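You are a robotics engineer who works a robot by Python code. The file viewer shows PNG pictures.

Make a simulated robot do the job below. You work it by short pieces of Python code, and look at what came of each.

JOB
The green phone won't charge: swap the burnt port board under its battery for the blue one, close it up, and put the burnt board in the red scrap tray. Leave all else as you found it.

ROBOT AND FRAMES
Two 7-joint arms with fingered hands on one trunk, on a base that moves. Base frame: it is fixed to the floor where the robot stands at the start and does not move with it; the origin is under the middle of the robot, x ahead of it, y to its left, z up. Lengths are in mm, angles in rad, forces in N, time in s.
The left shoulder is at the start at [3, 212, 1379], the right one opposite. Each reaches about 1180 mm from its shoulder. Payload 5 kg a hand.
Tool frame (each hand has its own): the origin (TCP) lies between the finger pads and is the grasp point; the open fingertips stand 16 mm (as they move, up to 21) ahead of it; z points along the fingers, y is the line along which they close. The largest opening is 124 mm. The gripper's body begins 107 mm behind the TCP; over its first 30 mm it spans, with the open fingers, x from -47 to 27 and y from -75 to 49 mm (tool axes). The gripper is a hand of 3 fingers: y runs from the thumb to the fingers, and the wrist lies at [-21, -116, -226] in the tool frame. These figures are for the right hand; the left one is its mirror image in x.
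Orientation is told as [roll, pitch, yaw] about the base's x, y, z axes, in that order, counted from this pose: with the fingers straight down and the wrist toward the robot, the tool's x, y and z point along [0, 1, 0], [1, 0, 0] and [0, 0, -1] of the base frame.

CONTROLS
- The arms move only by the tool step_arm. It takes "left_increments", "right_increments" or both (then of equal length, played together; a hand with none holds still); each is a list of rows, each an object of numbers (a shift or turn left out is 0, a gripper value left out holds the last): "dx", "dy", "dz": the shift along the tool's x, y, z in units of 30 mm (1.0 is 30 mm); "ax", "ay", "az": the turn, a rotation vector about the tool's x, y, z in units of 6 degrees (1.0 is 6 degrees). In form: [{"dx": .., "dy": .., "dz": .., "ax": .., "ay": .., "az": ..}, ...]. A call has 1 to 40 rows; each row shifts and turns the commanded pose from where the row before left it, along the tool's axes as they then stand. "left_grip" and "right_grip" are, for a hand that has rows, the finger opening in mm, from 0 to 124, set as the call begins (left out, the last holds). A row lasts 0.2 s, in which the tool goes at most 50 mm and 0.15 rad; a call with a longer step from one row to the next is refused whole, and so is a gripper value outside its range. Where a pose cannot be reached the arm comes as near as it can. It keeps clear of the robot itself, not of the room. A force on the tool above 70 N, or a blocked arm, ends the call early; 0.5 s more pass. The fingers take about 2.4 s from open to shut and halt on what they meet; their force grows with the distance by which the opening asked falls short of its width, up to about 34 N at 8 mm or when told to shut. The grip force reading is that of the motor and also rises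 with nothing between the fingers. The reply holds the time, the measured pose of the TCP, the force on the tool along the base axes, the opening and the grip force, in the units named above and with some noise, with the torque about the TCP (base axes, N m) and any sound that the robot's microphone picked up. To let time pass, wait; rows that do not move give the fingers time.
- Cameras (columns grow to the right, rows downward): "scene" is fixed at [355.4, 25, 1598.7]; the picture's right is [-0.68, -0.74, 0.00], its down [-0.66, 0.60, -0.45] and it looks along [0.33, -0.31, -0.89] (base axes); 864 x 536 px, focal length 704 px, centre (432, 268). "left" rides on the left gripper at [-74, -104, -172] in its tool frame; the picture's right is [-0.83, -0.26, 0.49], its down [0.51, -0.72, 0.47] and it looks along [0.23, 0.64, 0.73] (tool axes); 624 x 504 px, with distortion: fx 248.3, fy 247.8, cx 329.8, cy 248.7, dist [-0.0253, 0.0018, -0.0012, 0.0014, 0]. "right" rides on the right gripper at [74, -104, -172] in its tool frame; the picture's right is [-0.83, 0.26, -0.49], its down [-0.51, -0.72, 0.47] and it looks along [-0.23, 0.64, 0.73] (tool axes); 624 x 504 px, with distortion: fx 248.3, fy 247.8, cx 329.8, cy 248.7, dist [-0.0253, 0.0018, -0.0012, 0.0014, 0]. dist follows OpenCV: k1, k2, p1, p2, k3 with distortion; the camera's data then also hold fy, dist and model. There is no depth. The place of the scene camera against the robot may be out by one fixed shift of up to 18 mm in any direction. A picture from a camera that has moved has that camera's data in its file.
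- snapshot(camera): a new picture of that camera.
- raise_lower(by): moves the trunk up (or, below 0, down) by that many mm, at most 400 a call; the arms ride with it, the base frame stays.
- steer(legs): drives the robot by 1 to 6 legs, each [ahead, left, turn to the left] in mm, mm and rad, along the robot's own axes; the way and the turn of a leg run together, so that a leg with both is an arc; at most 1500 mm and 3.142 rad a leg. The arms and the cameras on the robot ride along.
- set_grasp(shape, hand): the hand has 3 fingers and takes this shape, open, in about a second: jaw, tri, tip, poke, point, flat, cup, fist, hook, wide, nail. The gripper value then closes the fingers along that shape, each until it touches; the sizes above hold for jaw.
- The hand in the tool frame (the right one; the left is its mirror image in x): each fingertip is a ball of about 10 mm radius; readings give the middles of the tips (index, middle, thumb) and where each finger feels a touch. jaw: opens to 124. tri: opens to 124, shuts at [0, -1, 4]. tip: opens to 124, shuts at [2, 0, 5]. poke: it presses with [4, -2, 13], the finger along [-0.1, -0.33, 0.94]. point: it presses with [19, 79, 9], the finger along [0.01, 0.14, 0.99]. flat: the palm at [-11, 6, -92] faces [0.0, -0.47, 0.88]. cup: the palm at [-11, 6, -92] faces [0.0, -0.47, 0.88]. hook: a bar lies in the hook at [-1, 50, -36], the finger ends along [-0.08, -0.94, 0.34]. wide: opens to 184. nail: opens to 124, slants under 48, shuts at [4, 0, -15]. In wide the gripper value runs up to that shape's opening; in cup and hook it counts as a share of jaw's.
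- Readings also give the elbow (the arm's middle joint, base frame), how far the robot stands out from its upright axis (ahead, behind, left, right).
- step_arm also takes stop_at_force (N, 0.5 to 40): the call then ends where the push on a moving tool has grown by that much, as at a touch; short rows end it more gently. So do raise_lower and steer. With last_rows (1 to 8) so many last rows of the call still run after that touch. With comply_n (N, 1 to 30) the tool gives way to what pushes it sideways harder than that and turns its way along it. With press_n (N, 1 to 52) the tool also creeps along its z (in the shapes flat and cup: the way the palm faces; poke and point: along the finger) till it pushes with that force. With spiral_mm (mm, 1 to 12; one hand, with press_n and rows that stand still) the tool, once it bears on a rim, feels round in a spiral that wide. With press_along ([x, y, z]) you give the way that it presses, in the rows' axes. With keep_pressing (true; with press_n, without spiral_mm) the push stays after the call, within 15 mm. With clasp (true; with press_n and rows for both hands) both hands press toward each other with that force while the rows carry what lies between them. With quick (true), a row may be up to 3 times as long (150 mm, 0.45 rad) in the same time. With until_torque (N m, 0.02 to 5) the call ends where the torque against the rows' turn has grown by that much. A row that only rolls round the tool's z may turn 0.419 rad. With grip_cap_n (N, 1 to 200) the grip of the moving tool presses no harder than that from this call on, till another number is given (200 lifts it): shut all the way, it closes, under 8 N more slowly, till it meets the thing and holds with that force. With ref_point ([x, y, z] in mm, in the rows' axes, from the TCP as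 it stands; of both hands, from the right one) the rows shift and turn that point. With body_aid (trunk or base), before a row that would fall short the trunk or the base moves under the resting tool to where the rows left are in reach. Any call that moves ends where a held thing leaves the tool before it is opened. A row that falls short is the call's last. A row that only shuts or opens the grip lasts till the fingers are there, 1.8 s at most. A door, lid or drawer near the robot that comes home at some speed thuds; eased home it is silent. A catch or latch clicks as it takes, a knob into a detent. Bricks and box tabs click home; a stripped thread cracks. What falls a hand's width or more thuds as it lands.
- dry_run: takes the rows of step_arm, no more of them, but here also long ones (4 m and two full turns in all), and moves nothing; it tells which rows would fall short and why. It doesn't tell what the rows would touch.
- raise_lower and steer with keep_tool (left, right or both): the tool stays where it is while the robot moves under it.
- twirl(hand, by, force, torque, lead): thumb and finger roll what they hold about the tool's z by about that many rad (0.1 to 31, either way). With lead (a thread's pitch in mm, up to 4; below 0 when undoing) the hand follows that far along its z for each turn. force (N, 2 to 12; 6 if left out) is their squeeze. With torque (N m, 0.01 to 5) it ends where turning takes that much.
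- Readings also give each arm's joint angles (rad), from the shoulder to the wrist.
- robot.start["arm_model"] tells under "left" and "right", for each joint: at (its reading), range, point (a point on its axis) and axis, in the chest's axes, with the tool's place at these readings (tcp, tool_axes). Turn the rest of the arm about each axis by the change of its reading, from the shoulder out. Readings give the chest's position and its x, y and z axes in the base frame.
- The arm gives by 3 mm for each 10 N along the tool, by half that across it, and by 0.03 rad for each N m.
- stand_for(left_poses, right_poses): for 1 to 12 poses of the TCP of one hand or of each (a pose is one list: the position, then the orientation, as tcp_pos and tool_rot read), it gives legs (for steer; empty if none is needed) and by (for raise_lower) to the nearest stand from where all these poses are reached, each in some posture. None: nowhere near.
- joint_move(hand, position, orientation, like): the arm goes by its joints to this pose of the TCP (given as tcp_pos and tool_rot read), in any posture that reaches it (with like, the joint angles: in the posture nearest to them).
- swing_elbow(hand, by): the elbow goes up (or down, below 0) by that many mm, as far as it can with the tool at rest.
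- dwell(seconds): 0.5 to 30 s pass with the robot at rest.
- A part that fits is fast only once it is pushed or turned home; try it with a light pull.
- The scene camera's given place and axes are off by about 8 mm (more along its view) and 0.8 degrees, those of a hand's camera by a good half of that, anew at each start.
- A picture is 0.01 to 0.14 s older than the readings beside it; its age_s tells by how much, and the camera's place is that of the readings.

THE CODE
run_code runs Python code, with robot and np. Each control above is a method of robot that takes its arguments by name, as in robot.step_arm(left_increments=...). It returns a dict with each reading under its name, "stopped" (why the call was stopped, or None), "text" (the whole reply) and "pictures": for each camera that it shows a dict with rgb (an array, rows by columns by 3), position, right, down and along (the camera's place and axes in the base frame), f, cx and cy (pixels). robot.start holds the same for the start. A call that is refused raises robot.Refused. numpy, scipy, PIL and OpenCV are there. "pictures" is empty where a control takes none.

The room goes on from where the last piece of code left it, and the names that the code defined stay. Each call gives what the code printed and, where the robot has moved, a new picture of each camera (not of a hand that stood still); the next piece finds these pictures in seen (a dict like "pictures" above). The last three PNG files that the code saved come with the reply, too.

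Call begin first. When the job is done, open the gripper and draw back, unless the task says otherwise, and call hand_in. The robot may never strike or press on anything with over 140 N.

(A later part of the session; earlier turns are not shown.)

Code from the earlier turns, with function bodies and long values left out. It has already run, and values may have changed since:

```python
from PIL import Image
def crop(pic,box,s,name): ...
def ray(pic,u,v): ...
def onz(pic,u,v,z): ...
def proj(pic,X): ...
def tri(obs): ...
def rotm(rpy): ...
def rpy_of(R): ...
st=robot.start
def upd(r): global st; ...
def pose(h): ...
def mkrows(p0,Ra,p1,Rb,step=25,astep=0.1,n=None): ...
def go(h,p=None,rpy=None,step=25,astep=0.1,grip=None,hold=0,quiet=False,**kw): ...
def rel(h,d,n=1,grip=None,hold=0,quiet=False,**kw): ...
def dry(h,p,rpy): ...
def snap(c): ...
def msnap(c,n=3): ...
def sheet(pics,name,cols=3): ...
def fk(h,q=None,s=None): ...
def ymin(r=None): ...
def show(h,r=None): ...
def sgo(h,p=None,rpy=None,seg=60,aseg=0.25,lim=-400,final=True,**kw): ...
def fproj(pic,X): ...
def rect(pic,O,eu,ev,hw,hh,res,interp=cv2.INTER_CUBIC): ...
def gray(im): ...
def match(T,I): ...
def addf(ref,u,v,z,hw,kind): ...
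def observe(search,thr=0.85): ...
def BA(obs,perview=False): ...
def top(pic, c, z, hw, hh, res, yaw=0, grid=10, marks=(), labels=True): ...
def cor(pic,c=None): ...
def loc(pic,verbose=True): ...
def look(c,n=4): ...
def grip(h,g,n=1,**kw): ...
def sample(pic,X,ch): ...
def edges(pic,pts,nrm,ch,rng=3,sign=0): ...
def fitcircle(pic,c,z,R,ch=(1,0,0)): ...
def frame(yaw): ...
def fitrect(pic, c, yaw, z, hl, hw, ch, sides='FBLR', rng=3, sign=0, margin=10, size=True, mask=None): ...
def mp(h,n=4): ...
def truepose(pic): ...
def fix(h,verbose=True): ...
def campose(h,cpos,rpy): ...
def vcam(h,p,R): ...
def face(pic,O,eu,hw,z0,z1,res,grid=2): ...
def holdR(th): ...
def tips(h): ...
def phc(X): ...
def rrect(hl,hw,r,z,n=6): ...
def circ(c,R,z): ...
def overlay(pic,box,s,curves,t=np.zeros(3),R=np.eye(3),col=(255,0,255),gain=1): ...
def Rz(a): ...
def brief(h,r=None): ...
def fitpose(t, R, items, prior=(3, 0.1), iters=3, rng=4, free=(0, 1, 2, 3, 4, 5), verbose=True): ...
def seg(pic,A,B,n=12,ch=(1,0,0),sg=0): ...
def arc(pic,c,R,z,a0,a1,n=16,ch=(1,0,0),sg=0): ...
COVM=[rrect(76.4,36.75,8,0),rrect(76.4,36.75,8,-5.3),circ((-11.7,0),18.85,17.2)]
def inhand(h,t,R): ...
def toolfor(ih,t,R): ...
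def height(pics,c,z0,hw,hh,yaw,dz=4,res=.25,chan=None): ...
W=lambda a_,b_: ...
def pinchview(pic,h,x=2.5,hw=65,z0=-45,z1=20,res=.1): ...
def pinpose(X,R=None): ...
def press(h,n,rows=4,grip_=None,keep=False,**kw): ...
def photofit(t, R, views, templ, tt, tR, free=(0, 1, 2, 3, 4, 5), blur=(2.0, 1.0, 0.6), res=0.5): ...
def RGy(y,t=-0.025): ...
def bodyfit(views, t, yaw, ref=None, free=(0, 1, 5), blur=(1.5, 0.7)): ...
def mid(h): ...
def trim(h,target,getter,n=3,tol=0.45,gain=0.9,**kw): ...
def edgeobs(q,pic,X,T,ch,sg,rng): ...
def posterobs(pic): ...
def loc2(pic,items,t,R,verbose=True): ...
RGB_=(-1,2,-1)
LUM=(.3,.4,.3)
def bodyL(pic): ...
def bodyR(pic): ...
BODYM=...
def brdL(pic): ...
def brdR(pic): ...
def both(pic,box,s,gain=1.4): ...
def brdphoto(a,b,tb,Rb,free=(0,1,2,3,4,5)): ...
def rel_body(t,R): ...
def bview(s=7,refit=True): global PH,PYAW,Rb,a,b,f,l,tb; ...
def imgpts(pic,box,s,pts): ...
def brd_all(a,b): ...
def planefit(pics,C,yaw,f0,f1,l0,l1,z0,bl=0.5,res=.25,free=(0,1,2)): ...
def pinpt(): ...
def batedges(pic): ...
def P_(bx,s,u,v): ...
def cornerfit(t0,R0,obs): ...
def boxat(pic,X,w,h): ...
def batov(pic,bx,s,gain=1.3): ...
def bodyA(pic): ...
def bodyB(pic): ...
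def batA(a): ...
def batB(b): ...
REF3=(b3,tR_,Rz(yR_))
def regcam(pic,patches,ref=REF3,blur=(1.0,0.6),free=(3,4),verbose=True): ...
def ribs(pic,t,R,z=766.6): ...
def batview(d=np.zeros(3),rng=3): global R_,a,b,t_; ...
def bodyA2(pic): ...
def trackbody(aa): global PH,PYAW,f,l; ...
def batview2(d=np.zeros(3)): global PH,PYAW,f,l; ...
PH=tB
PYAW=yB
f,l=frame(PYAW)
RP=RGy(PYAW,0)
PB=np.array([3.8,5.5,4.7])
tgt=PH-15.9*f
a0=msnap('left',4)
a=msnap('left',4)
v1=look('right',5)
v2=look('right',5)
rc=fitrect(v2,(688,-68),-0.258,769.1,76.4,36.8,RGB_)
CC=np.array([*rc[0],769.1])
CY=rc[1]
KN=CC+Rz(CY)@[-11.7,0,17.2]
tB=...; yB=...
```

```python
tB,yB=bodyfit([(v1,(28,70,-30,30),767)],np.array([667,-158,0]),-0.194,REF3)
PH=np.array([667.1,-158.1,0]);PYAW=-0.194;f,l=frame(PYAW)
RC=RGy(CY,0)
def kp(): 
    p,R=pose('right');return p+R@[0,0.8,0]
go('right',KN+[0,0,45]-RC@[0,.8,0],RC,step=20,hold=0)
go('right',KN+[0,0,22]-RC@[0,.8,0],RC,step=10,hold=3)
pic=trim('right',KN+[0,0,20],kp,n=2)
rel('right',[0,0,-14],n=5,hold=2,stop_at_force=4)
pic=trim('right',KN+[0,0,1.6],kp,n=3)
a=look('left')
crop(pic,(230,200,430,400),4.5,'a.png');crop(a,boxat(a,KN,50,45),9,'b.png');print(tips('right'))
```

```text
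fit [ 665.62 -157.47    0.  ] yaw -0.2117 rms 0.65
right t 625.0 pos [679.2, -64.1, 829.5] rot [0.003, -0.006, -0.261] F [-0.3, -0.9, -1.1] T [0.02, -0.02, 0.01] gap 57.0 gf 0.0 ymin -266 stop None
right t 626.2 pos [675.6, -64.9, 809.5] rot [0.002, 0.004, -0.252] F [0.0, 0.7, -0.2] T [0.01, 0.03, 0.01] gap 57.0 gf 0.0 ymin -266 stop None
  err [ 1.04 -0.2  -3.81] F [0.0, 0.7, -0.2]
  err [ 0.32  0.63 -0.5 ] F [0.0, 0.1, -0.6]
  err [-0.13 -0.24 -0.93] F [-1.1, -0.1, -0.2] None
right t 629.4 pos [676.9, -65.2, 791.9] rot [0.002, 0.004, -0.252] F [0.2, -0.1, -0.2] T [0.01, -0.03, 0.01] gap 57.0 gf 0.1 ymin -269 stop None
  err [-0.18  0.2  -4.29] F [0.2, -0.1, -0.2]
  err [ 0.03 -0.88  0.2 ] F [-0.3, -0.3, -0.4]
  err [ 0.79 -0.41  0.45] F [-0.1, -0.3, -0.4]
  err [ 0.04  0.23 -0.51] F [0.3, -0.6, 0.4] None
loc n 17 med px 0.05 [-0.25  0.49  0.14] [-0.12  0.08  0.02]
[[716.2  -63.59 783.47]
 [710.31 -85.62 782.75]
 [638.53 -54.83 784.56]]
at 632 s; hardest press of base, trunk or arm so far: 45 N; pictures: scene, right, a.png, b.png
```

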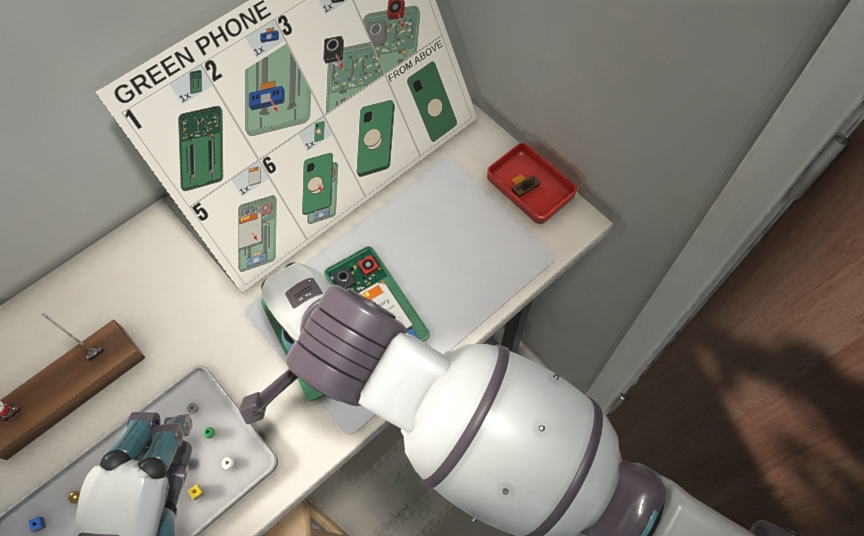

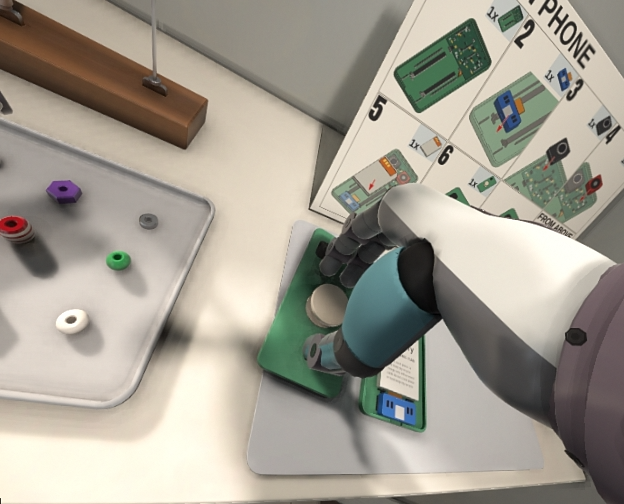

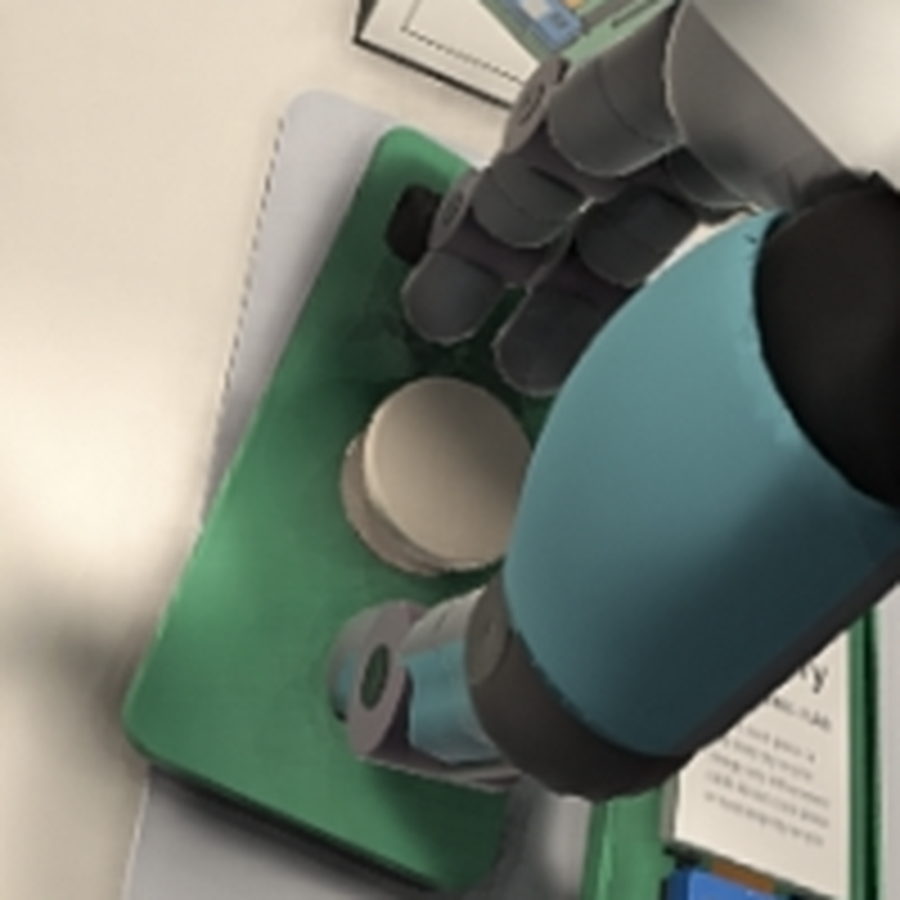

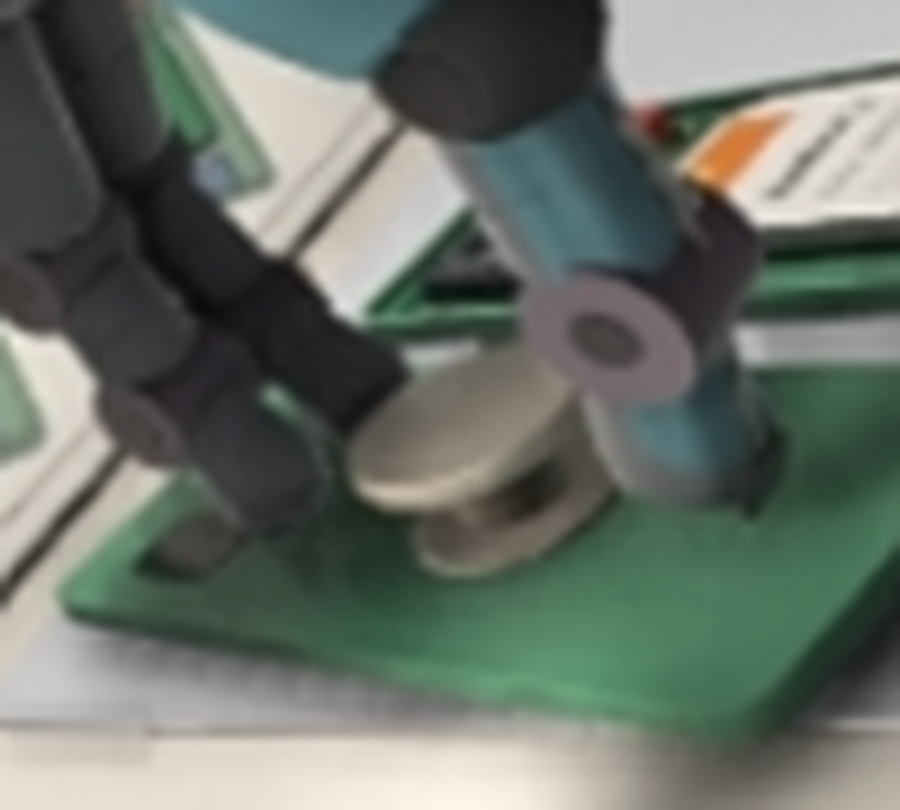

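```python
rel('right',[0,0,-0.7],n=1,hold=1,quiet=True)
grip('right',0,n=1,grip_cap_n=7);show('right')
grip('right',0,n=5,grip_cap_n=7);show('right')
grip('right',0,n=4,grip_cap_n=20);show('right')
pic=fix('right');print(st['right_fingertips'])
tc=CC.copy();Rc=Rz(CY)
def covB(b): return [seg(b,(-66,36.8,-5.3),(60,36.8,-5.3),30,ch=RGB_),seg(b,(-76.4,28,-5.3),(-76.4,10,-5.3),10,ch=RGB_),seg(b,(-76.4,-10,-5.3),(-76.4,-28,-5.3),10,ch=RGB_),seg(b,(76.4,29,0),(76.4,20,0),6,ch=RGB_)]
t1,R1=fitpose(tc,Rc,covB(pic),free=(0,1,5))
IHC=inhand('right',t1,R1);print(IHC[0])
overlay(pic,(230,200,430,410),4.5,COVM,t1,R1).save('a.png')
rel('right',[0,0,12],n=4,hold=3)
pic=fix('right');p,R=pose('right')
overlay(pic,(230,200,430,410),4.5,COVM,p+R@IHC[0],R@IHC[1]).save('b.png')
```

```text
right t 634.3 pos [677.0, -65.7, 788.4] rot [0.002, 0.004, -0.252] F [-0.1, 0.0, 0.0] T [0.03, 0.0, -0.01] gap 29.9 gf 6.2 ymin -268 stop None
   | right_touch: [[8.9, 15.8, 1.9], [-9.1, 15.3, 1.4], [-0.3, -19.5, 1.5]]
right t 635.4 pos [677.0, -65.7, 788.4] rot [0.002, 0.004, -0.252] F [0.2, 0.1, -0.2] T [0.01, 0.02, -0.02] gap 29.9 gf 7.2 ymin -268 stop None
   | right_touch: [[8.6, 16.4, 1.8], [-8.9, 15.7, 1.4], [-0.8, -19.2, 2.7]]
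right t 636.3 pos [677.0, -65.7, 788.3] rot [0.002, 0.004, -0.252] F [0.1, -0.3, -0.4] T [0.01, 0.01, 0.0] gap 27.4 gf 19.5 ymin -268 stop None
   | right_touch: [[9.4, 16.7, 4.5], [-10.6, 16.5, 2.1], [1.5, -19.7, 1.8]]
fix right [677.41 -65.55 787.33] [0.0012, 0.0035, -0.2521] read [677.0, -65.7, 788.3] [0.002, 0.004, -0.252]
[[12.7, 21.9, 4.9], [-12.1, 22.0, 4.4], [1.0, -26.2, 2.9]]
pose [690.13 -69.28 769.1 ] [0.0, 0.0, -0.278] med px 0.22
[-0.46 13.31 18.18]
right t 637.8 pos [678.1, -66.3, 799.7] rot [0.002, 0.004, -0.252] F [0.2, -0.4, 0.0] T [0.0, -0.03, -0.01] gap 27.6 gf 19.8 ymin -269 stop None
   | right_touch: [[9.8, 17.6, 4.0], [-10.4, 16.5, 2.1], [1.3, -19.9, 2.2]]
fix right [676.77 -66.21 799.83] [0.0012, 0.0045, -0.2522] read [678.1, -66.3, 799.7] [0.002, 0.004, -0.252]
at 638 s; hardest press of base, trunk or arm so far: 45 N; pictures: scene, right, a.png, b.png
```

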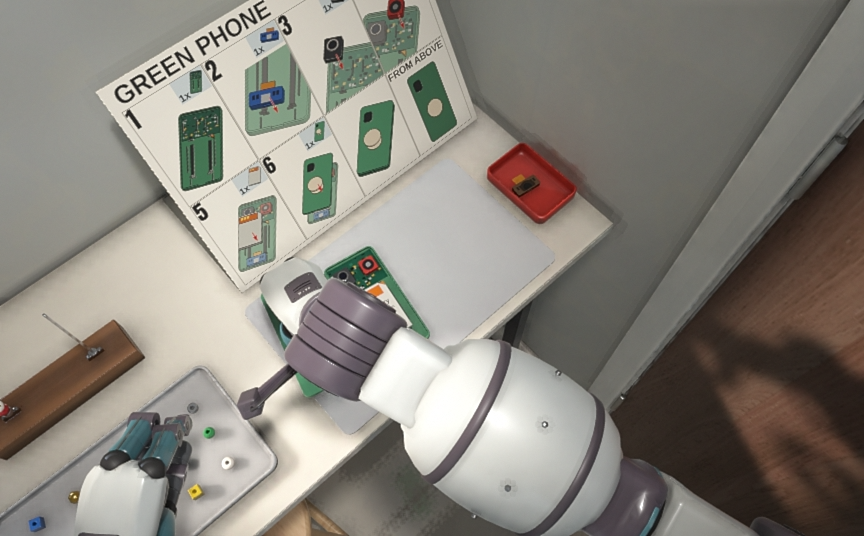

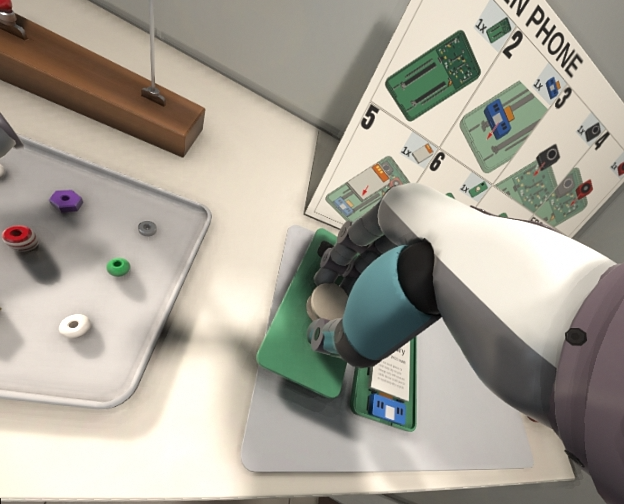

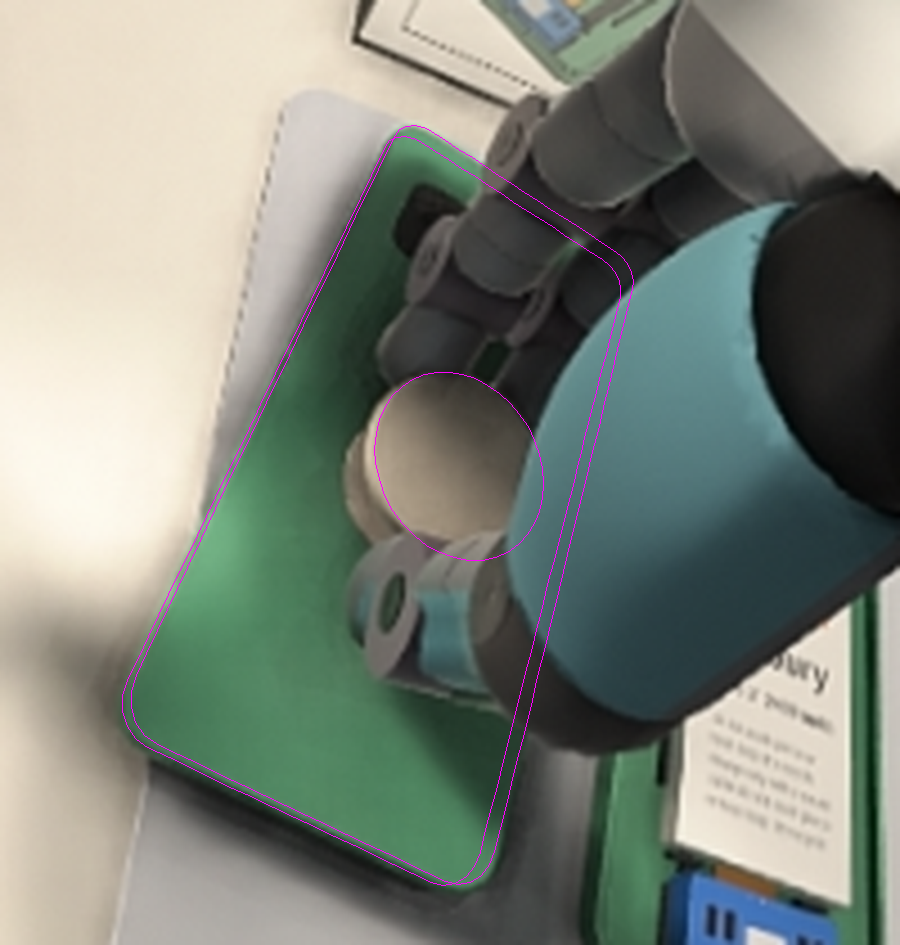

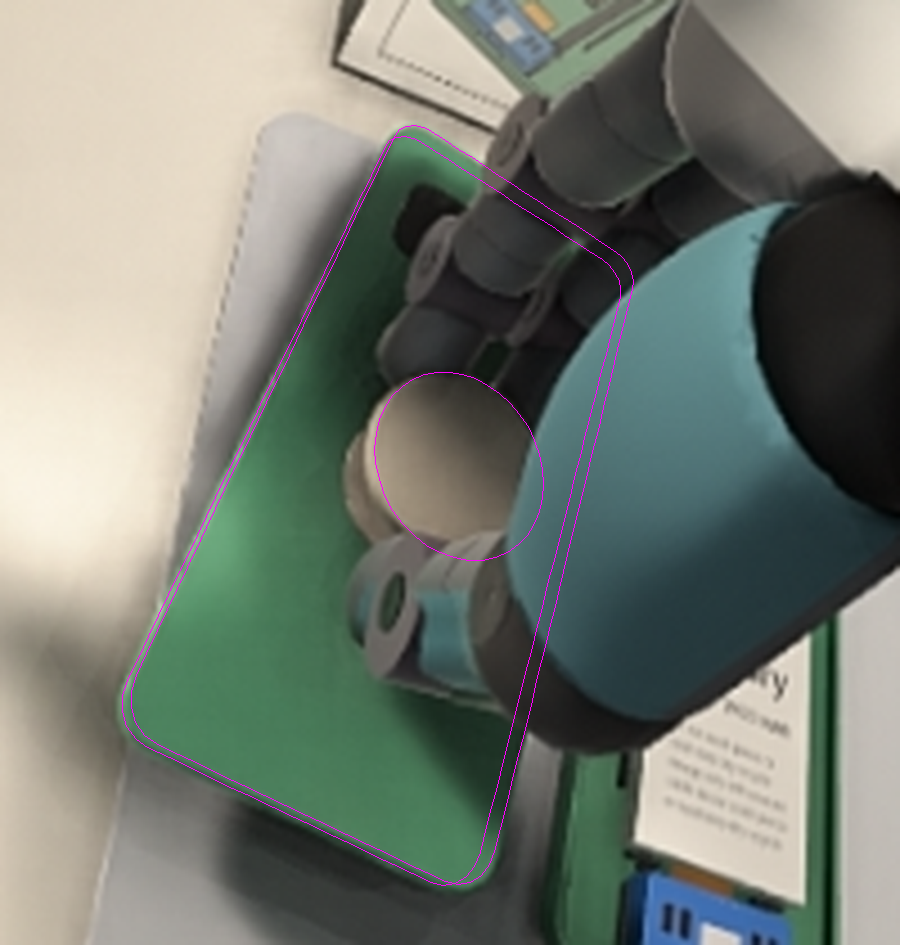

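```python
rel('right',[0,0,12],n=2,quiet=True)
SC=PH+np.array([0,0,773.8])
pT,RT=toolfor(IHC,SC,Rz(PYAW));print(pT,rpy_of(RT))
go('right',pT+[0,0,20],RT,step=12,astep=0.03,hold=1)
go('right',pT+[0,0,10],RT,step=4,hold=2)
cpos=PH-140*f+135*l+[0,0,845]
pn,Rn=campose('left',cpos,[0.05,-0.85,-0.84]);q=vcam('left',pn,Rn)
print(pn,phc(pn),fproj(q,np.array([PH+x*f+y*l+[0,0,z] for x,y,z in [(-76,37,770),(-76,-37,770),(76,37,770)]])))
go('left',pn+[-10,40,40],Rn,step=25,hold=0)
go('left',pn,Rn,step=12,hold=3)
a=look('left',5);b=fix('right')
```

```text
[ 654.12 -155.46  792.03] [ 0.    0.   -0.17]
right t 640.6 pos [653.2, -155.6, 813.7] rot [0.001, -0.001, -0.171] F [0.1, -0.2, 0.8] T [0.03, 0.01, 0.03] gap 27.8 gf 19.4 ymin -341 stop None
   | right_touch: [[9.0, 17.2, 3.6], [-9.9, 15.2, 3.3], [0.9, -20.2, 2.8]]
right t 641.7 pos [655.1, -155.4, 801.5] rot [-0.002, 0.001, -0.164] F [0.3, 1.0, -0.4] T [-0.04, -0.02, -0.03] gap 27.0 gf 19.9 ymin -340 stop None
   | right_touch: [[8.8, 17.5, 2.8], [-9.7, 15.8, 2.9], [-0.2, -19.9, 2.7]]
[742.83 -89.96 813.51] [[ 61.17  81.46 813.51]] [[582.39 312.8 ]
 [639.64 223.18]
 [385.58 306.93]]
left t 643.9 pos [731.9, -49.9, 854.2] rot [0.046, -0.85, -0.846] F [-0.3, -0.4, 0.1] T [-0.03, -0.01, -0.02] gap 7.0 gf 0.1 ymin -340 stop None
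   | right_touch: [[8.8, 15.6, 3.5], [-10.4, 16.8, 4.0], [-0.1, -19.1, 3.4]]
left t 645.6 pos [746.4, -89.9, 813.6] rot [0.057, -0.851, -0.839] F [1.2, -0.3, 0.0] T [-0.02, 0.02, -0.02] gap 7.0 gf 0.1 ymin -340 stop None
   | right_touch: [[9.4, 16.9, 4.2], [-10.0, 16.1, 2.5], [0.8, -19.5, 3.6]]
loc n 11 med px 0.03 [-0.74  1.   -0.2 ] [-0.1   0.12  0.02]
fix right [ 654.   -154.72  801.44] [0.003, 0.0102, -0.1636] read [654.6, -153.8, 801.0] [0.003, 0.009, -0.165]
at 646 s; hardest press of base, trunk or arm so far: 45 N; pictures: scene, right, left
```

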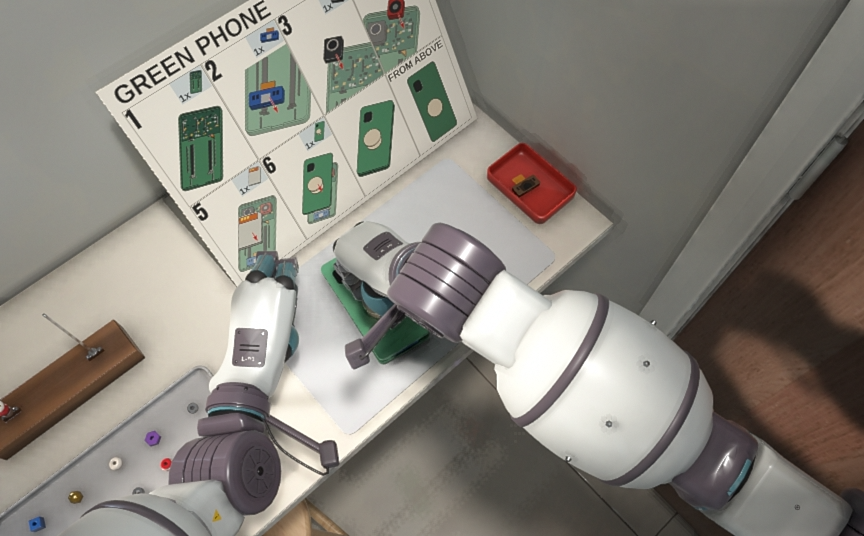

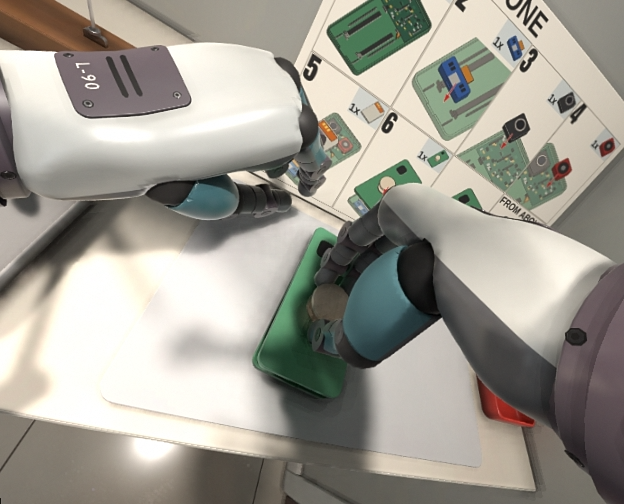

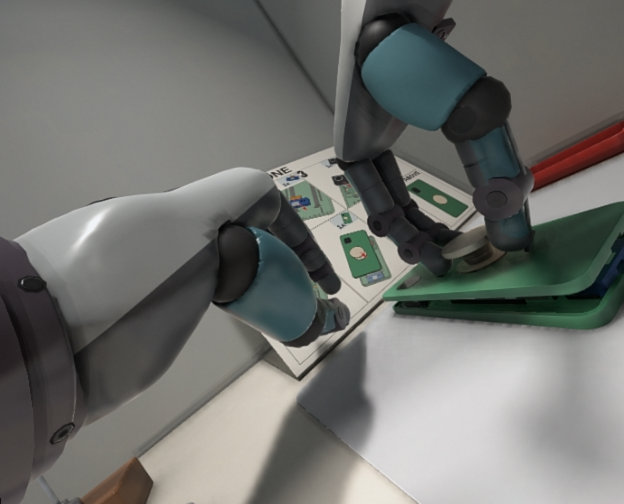

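```python
pn,Rn=campose('left',cpos-4*f+6*l,[0.05,-0.85,-0.93]);print(phc(pn))
go('left',pn,Rn,step=8,astep=0.03,hold=3)
a=look('left',5);b=fix('right');p,R=pose('right')
tc=p+R@IHC[0];Rc=R@IHC[1]
def covov(pic,bx,s,gain=1.4): return overlay(pic,bx,s,[c@Rz(PYAW).T+PH for c in BODYM[:2]]+[c@Rc.T+tc for c in COVM],gain=gain)
covov(a,(340,210,624,370),4.5).save('a.png');covov(b,(235,215,365,410),5).save('b.png')
crop(np.clip(a['rgb']*1.6,0,255).astype(np.uint8),(340,210,624,370),4.5,'c.png')
```

```text
[[ 51.55  69.6  813.51]]
left t 647.1 pos [729.5, -100.9, 811.9] rot [0.051, -0.85, -0.929] F [0.4, -0.5, -0.2] T [-0.01, -0.01, 0.01] gap 7.0 gf 0.0 ymin -340 stop None
   | right_touch: [[9.6, 17.0, 4.2], [-9.9, 16.1, 2.9], [1.1, -19.7, 2.9]]
loc n 5 med px 0.05 [-1.56  0.38 -0.24] [-0.01 -0.01  0.05]
fix right [ 654.01 -154.85  801.29] [0.0031, 0.0103, -0.1637] read [654.6, -153.9, 800.9] [0.003, 0.009, -0.165]
at 647 s; hardest press of base, trunk or arm so far: 45 N; pictures: scene, left, a.png, b.png, c.png
```

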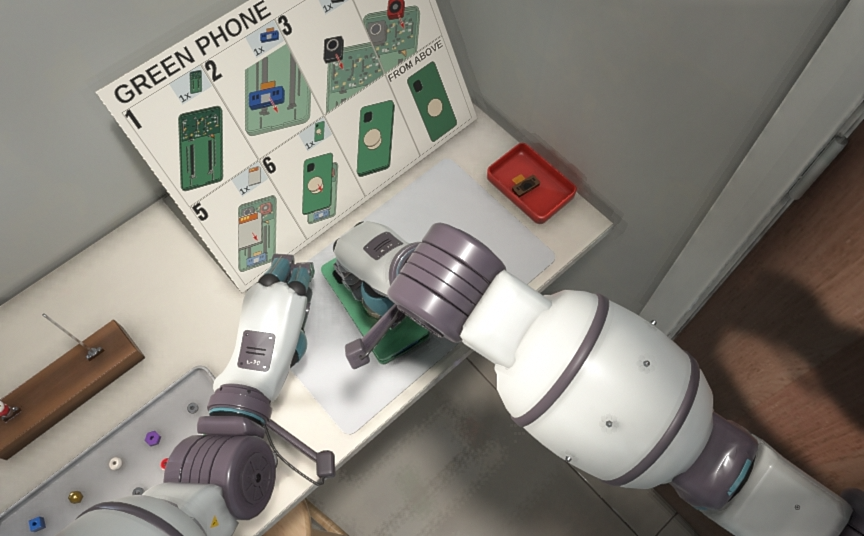

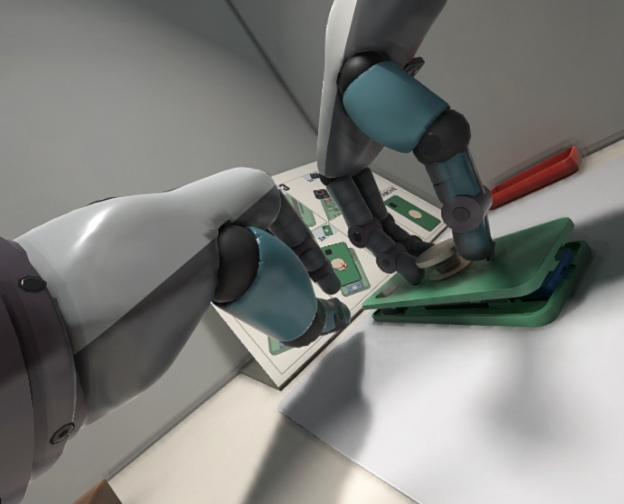

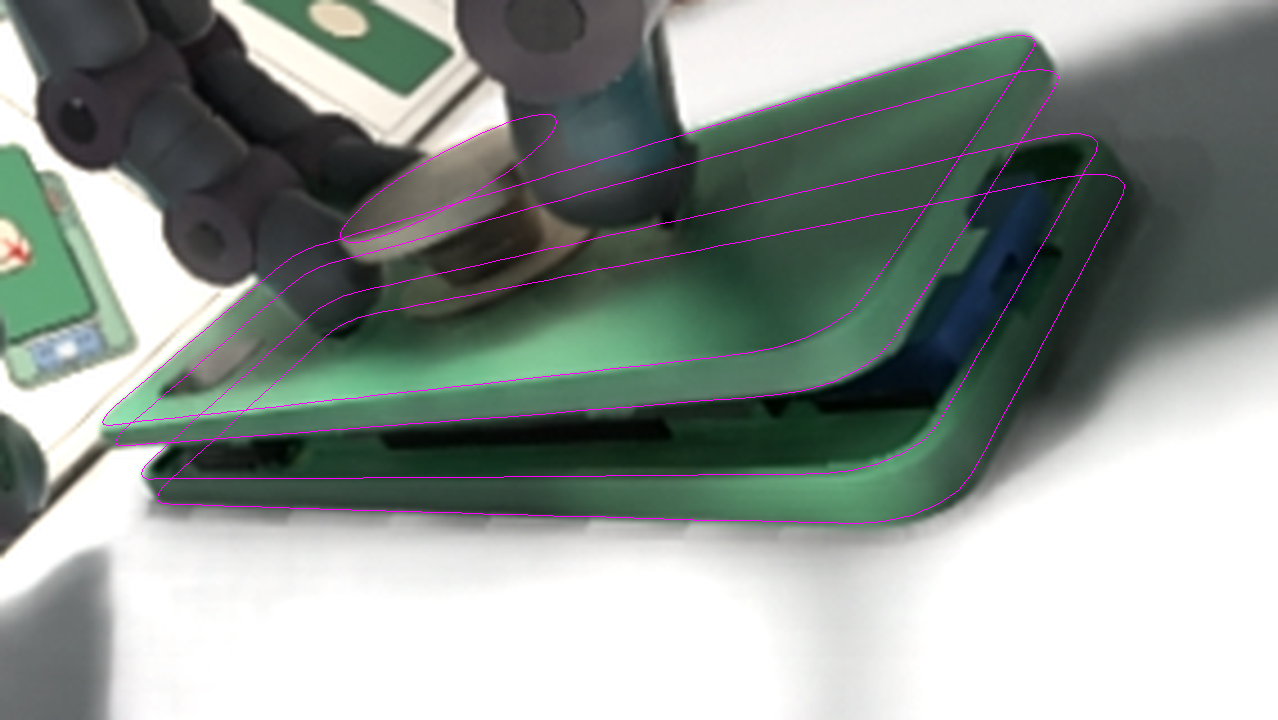

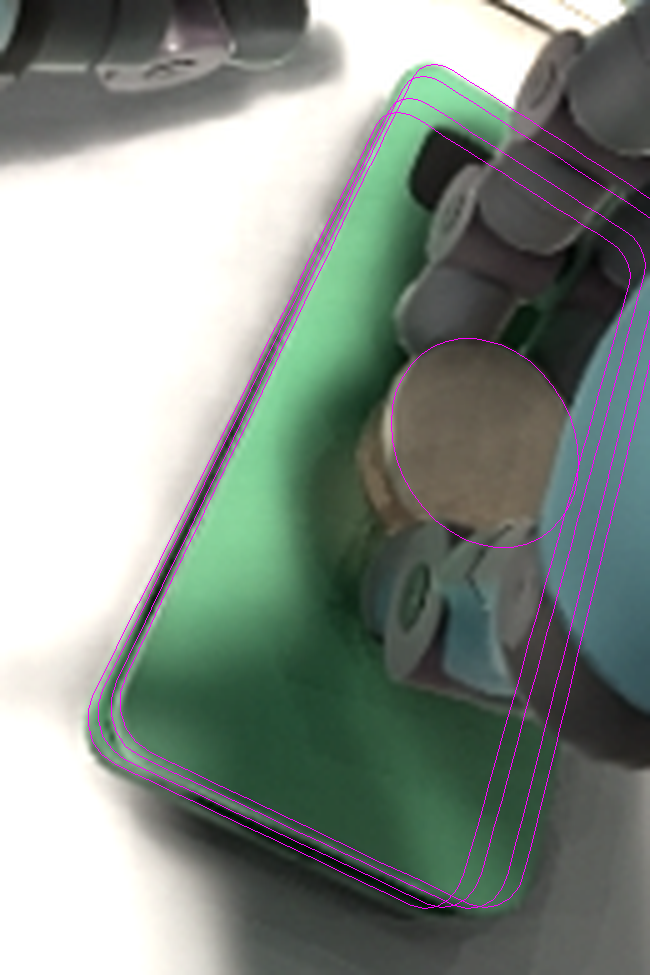

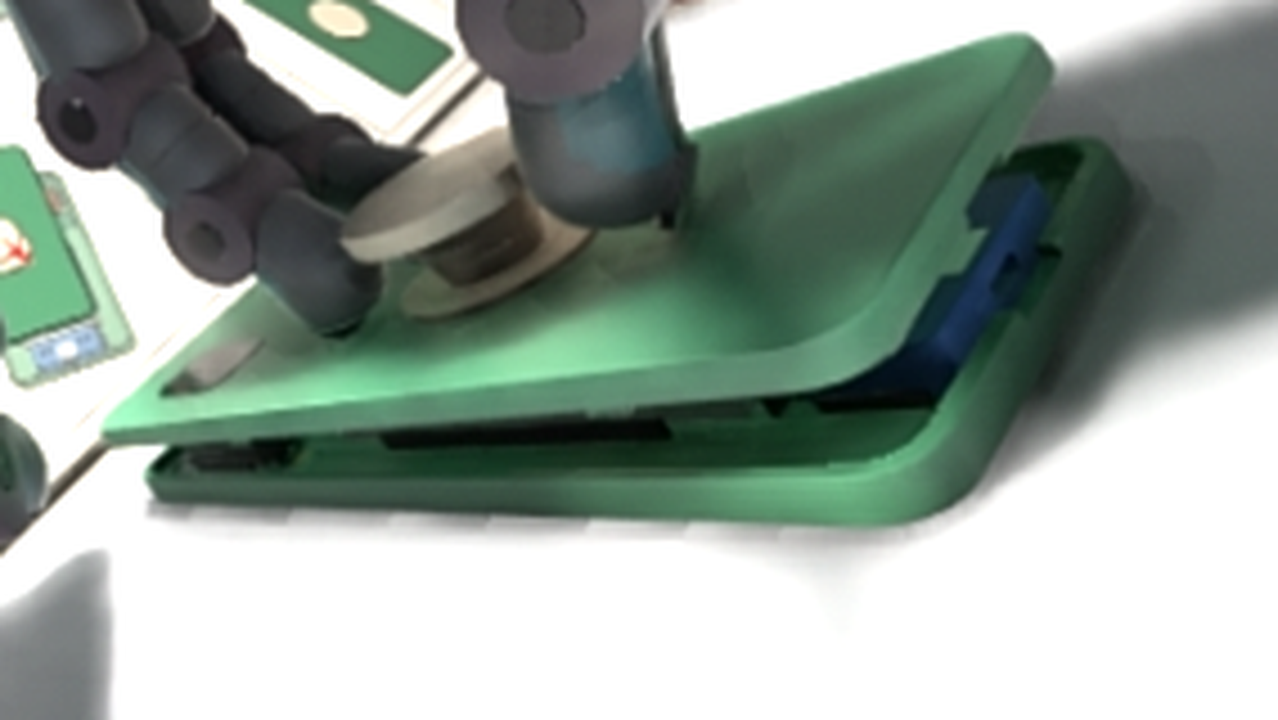

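```python
def corner(pic,sf,sl,z,a0,a1,hf=76.4,hl=36.8,r=7.5,n=8,ch=RGB_):
    an=np.radians(np.linspace(a0,a1,n));c=np.array([sf*(hf-r),sl*(hl-r),z])
    return (pic,c+r*np.stack([np.cos(an),np.sin(an),0*an],1),np.stack([-np.sin(an),np.cos(an),0*an],1),ch,0)
cc=COVM[0];k=(cc[:,0]>60)&(cc[:,1]>20);print(cc[k].round(1).tolist())
def covA(a): return [seg(a,(-30,36.8,-5.3),(66,36.8,-5.3),24,ch=LUM),seg(a,(-66,36.8,-5.3),(-46,36.8,-5.3),8,ch=LUM),seg(a,(-76.4,28,-5.3),(-76.4,20,-5.3),6,ch=RGB_),seg(a,(-66,-36.8,0),(-10,-36.8,0),20,ch=LUM),seg(a,(76.4,28,0),(76.4,8,0),8,ch=LUM),seg(a,(-76.4,-22,-5.3),(-76.4,-30,-5.3),6,ch=LUM)]
def bodA(a): return [seg(a,(-66,36.8,761.6),(66,36.8,761.6),40,ch=RGB_),seg(a,(-76.4,28,761.6),(-76.4,-28,761.6),20,ch=RGB_)]
tB,RB=fitpose(PH,Rz(PYAW),bodA(a),free=(0,1,5),rng=2.5);print('body',phc(tB))
t1,R1=fitpose(tc,Rc,covA(a)+covB(b)[1:]+[seg(b,(30,36.8,-5.3),(66,36.8,-5.3),12,ch=RGB_)],rng=2.5);rel_body(t1,R1);rel_body(tc,Rc)
```

```text
[[76.4, 28.8, 0.0], [76.0, 31.2, 0.0], [74.9, 33.5, 0.0], [73.1, 35.2, 0.0], [70.9, 36.4, 0.0], [68.4, 36.8, 0.0], [64.4, 36.8, 0.0], [60.4, 36.8, 0.0], [76.4, 20.5, 0.0], [76.4, 24.6, 0.0], [76.4, 28.8, 0.0]]
pose [ 666.36 -157.91    0.  ] [0.0, 0.0, -0.1955] med px 0.34
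body [[-0.77  0.04  0.  ]]
pose [ 666.8  -157.18  783.03] [-0.0067, 0.004, -0.1764] med px 0.16
in body [ -0.47   0.85 783.03] [-0.007, 0.004, 0.018]
in body [ -0.35   0.66 782.97] [0.002, 0.007, 0.004]
at 647 s; hardest press of base, trunk or arm so far: 45 N; pictures: none, as the robot has not moved
```

```python
d=-0.7*l-0.2*f+np.array([0,0,-5.3])
rel('right',d,n=4,hold=3,stop_at_force=4)
a=look('left',8);b=loc(msnap('right',8));fix('right');p,R=pose('right')
tc=p+R@IHC[0];Rc=R@IHC[1];rel_body(tc,Rc)
crop(np.clip(a['rgb']*1.7,0,255).astype(np.uint8),(355,215,605,335),6,'a.png')
covov(a,(355,215,605,335),6,1.7).save('c.png')
sheet([np.clip(top(b,PH,z,48,88,0.16,PYAW,10)*1.6,0,255).astype(np.uint8) for z in (761.6,tc[2]-5.3)],'b.png',2)
```

```text
right t 648.7 pos [654.6, -156.4, 794.9] rot [0.003, 0.009, -0.165] F [0.4, 0.8, 1.1] T [0.03, -0.01, 0.07] gap 27.4 gf 20.2 ymin -343 stop None
   | right_touch: [[8.3, 17.1, 4.1], [-8.9, 16.3, 3.0], [1.1, -19.9, 2.7]]
loc n 6 med px 0.09 [-1.59  0.28 -0.1 ] [-0.03 -0.01  0.03]
loc n 16 med px 0.04 [-0.72  0.5  -1.86] [-0.06  0.05  0.01]
fix right [ 653.93 -156.44  795.8 ] [0.0027, 0.0104, -0.1637] read [654.6, -156.4, 794.9] [0.003, 0.009, -0.165]
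in body [ -0.12  -0.92 777.48] [0.001, 0.007, 0.004]
at 649 s; hardest press of base, trunk or arm so far: 45 N; pictures: scene, right, a.png, c.png, b.png
```

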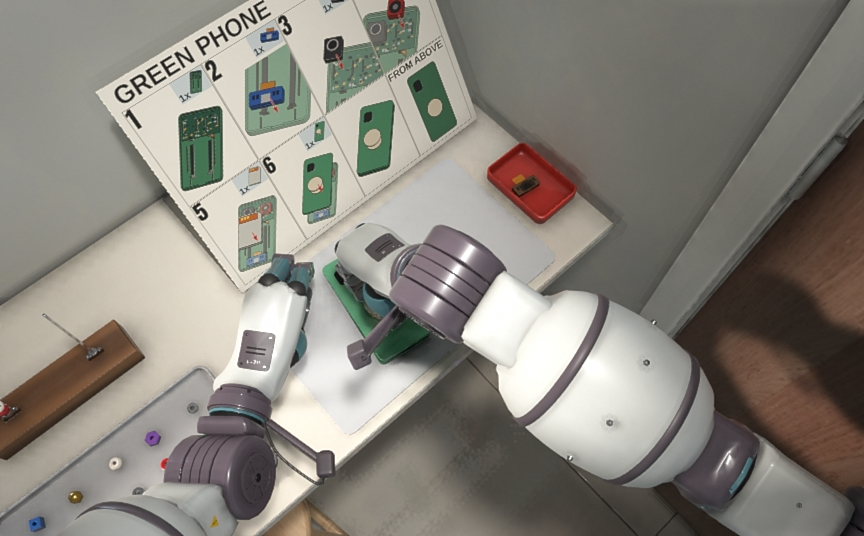

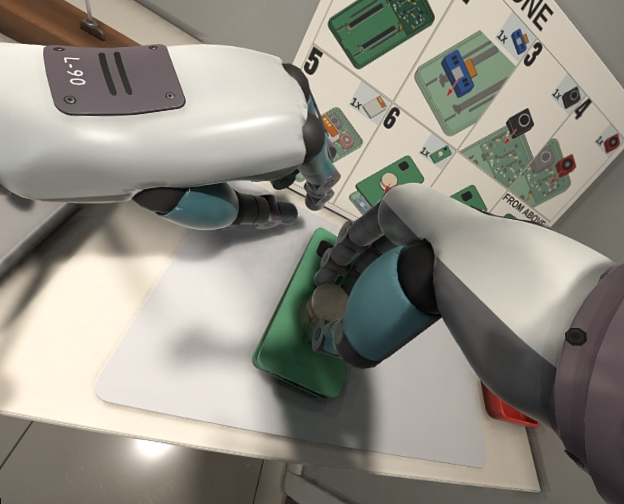

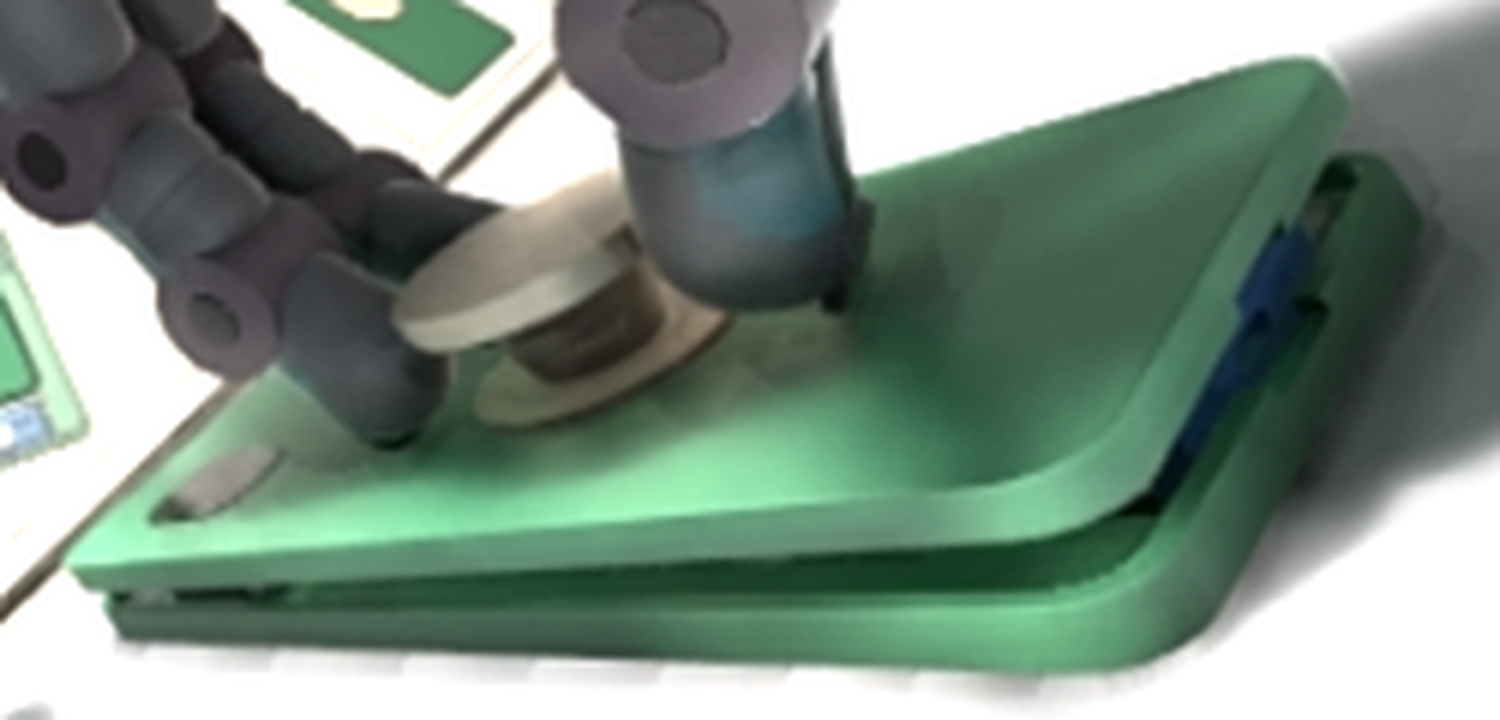

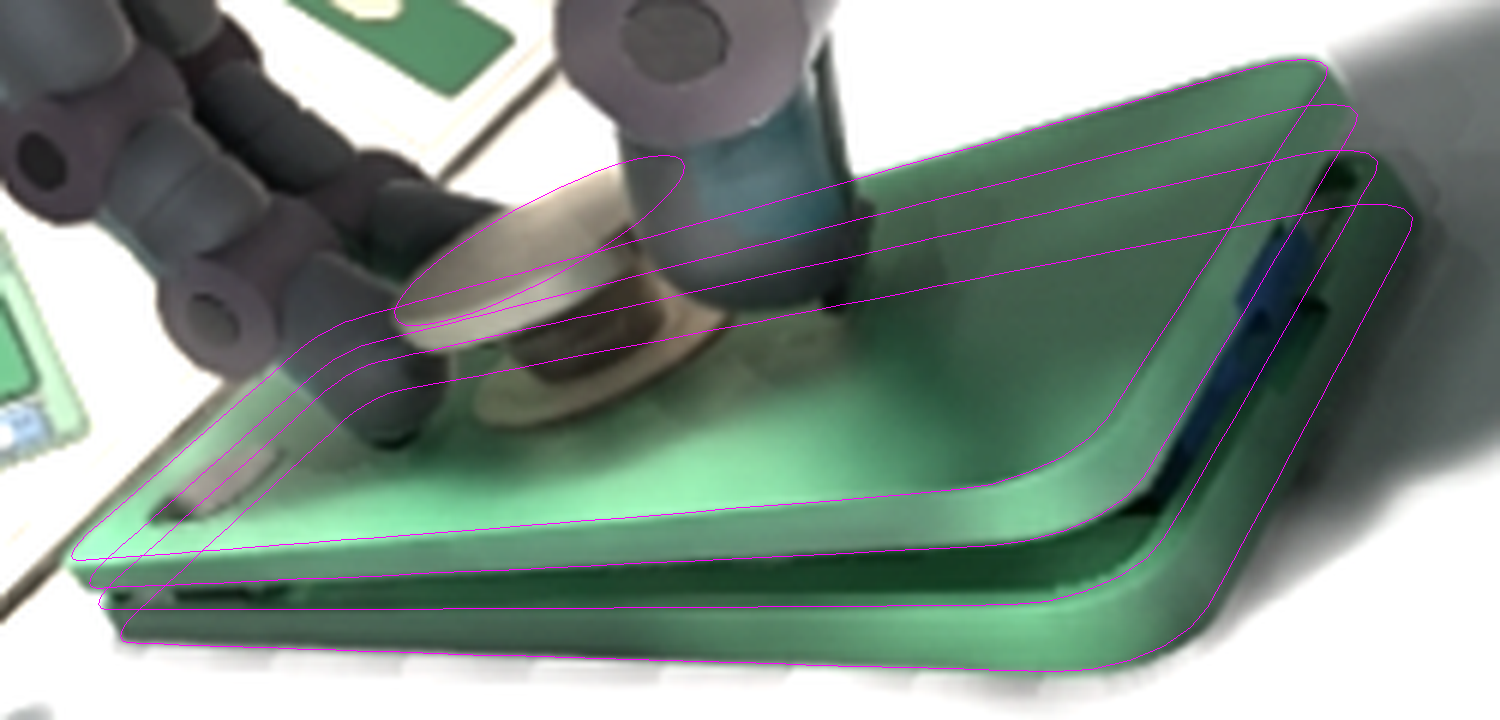

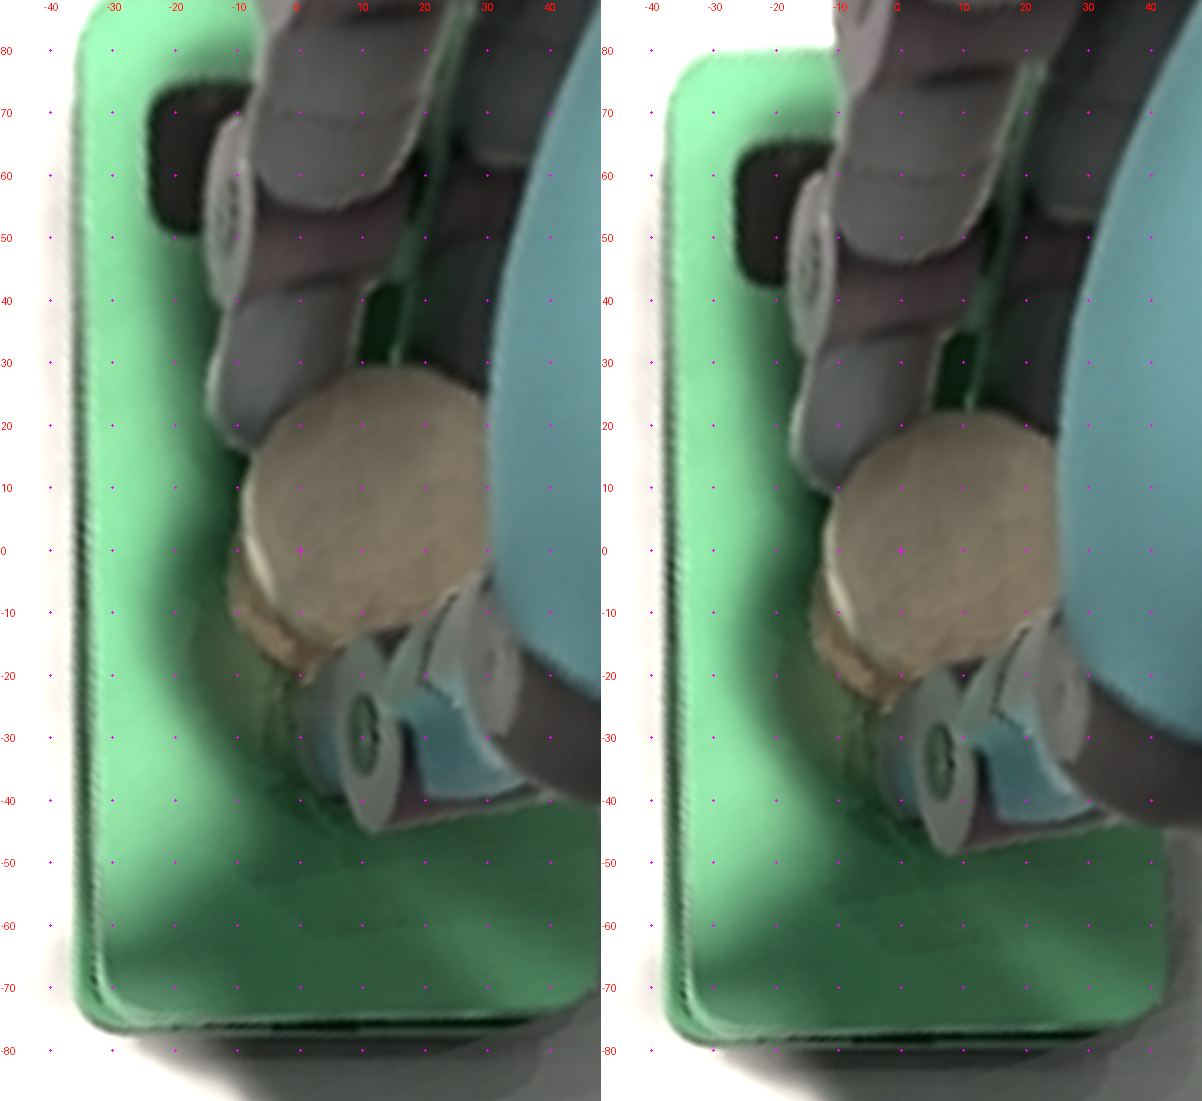

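```python
p,R=pose('right');C=np.array([tc[0],tc[1],p[2]])
go('right',C+Rz(-0.016)@(p-C)-0.8*f+0.45*l+[0,0,-0.7],Rz(-0.016)@R,step=.6,astep=0.006,hold=3,stop_at_force=4)
def covview():
    global a,b,tc,Rc
    a=look('left',8);b=loc(msnap('right',8));fix('right');p,R=pose('right')
    tc=p+R@IHC[0];Rc=R@IHC[1];rel_body(tc,Rc)
    crop(np.clip(a['rgb']*1.7,0,255).astype(np.uint8),(355,215,605,335),6,'a.png')
    covov(a,(355,215,605,335),6,1.7).save('c.png')
    im=np.clip(top(b,PH,768,48,88,0.16,PYAW,10)*1.6,0,255).astype(np.uint8)
    st1=np.array(Image.fromarray(im[:,40:140]).resize((500,im.shape[0]),Image.LANCZOS))
    st2=np.array(Image.fromarray(im[-130:-30]).resize((im.shape[1],500),Image.LANCZOS))
    out=np.zeros((im.shape[0],500+im.shape[1],3),np.uint8);out[:,:500]=st1;out[:500,500:]=st2;out[500:,500:]=im[-(im.shape[0]-500):]
    Image.fromarray(out).save('b.png')
covview()
```

```text
right t 650.1 pos [652.7, -156.9, 795.6] rot [0.005, 0.009, -0.176] F [-0.6, -0.8, -0.6] T [0.04, 0.02, 0.03] gap 27.4 gf 20.7 ymin -341 stop None
   | right_touch: [[8.8, 17.1, 3.6], [-9.8, 15.3, 3.3], [0.5, -20.1, 3.4]]
loc n 5 med px 0.06 [-1.67  0.27 -0.18] [-0.03  0.01  0.04]
loc n 18 med px 0.05 [-0.23 -0.01 -1.65] [-0.05  0.04 -0.13]
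fix right [ 653.24 -155.97  795.66] [0.0027, 0.0101, -0.1764] read [652.7, -156.9, 795.6] [0.005, 0.009, -0.176]
in body [ -0.88  -0.76 777.34] [0.001, 0.007, -0.008]
at 650 s; hardest press of base, trunk or arm so far: 45 N; pictures: scene, a.png, c.png, b.png
```

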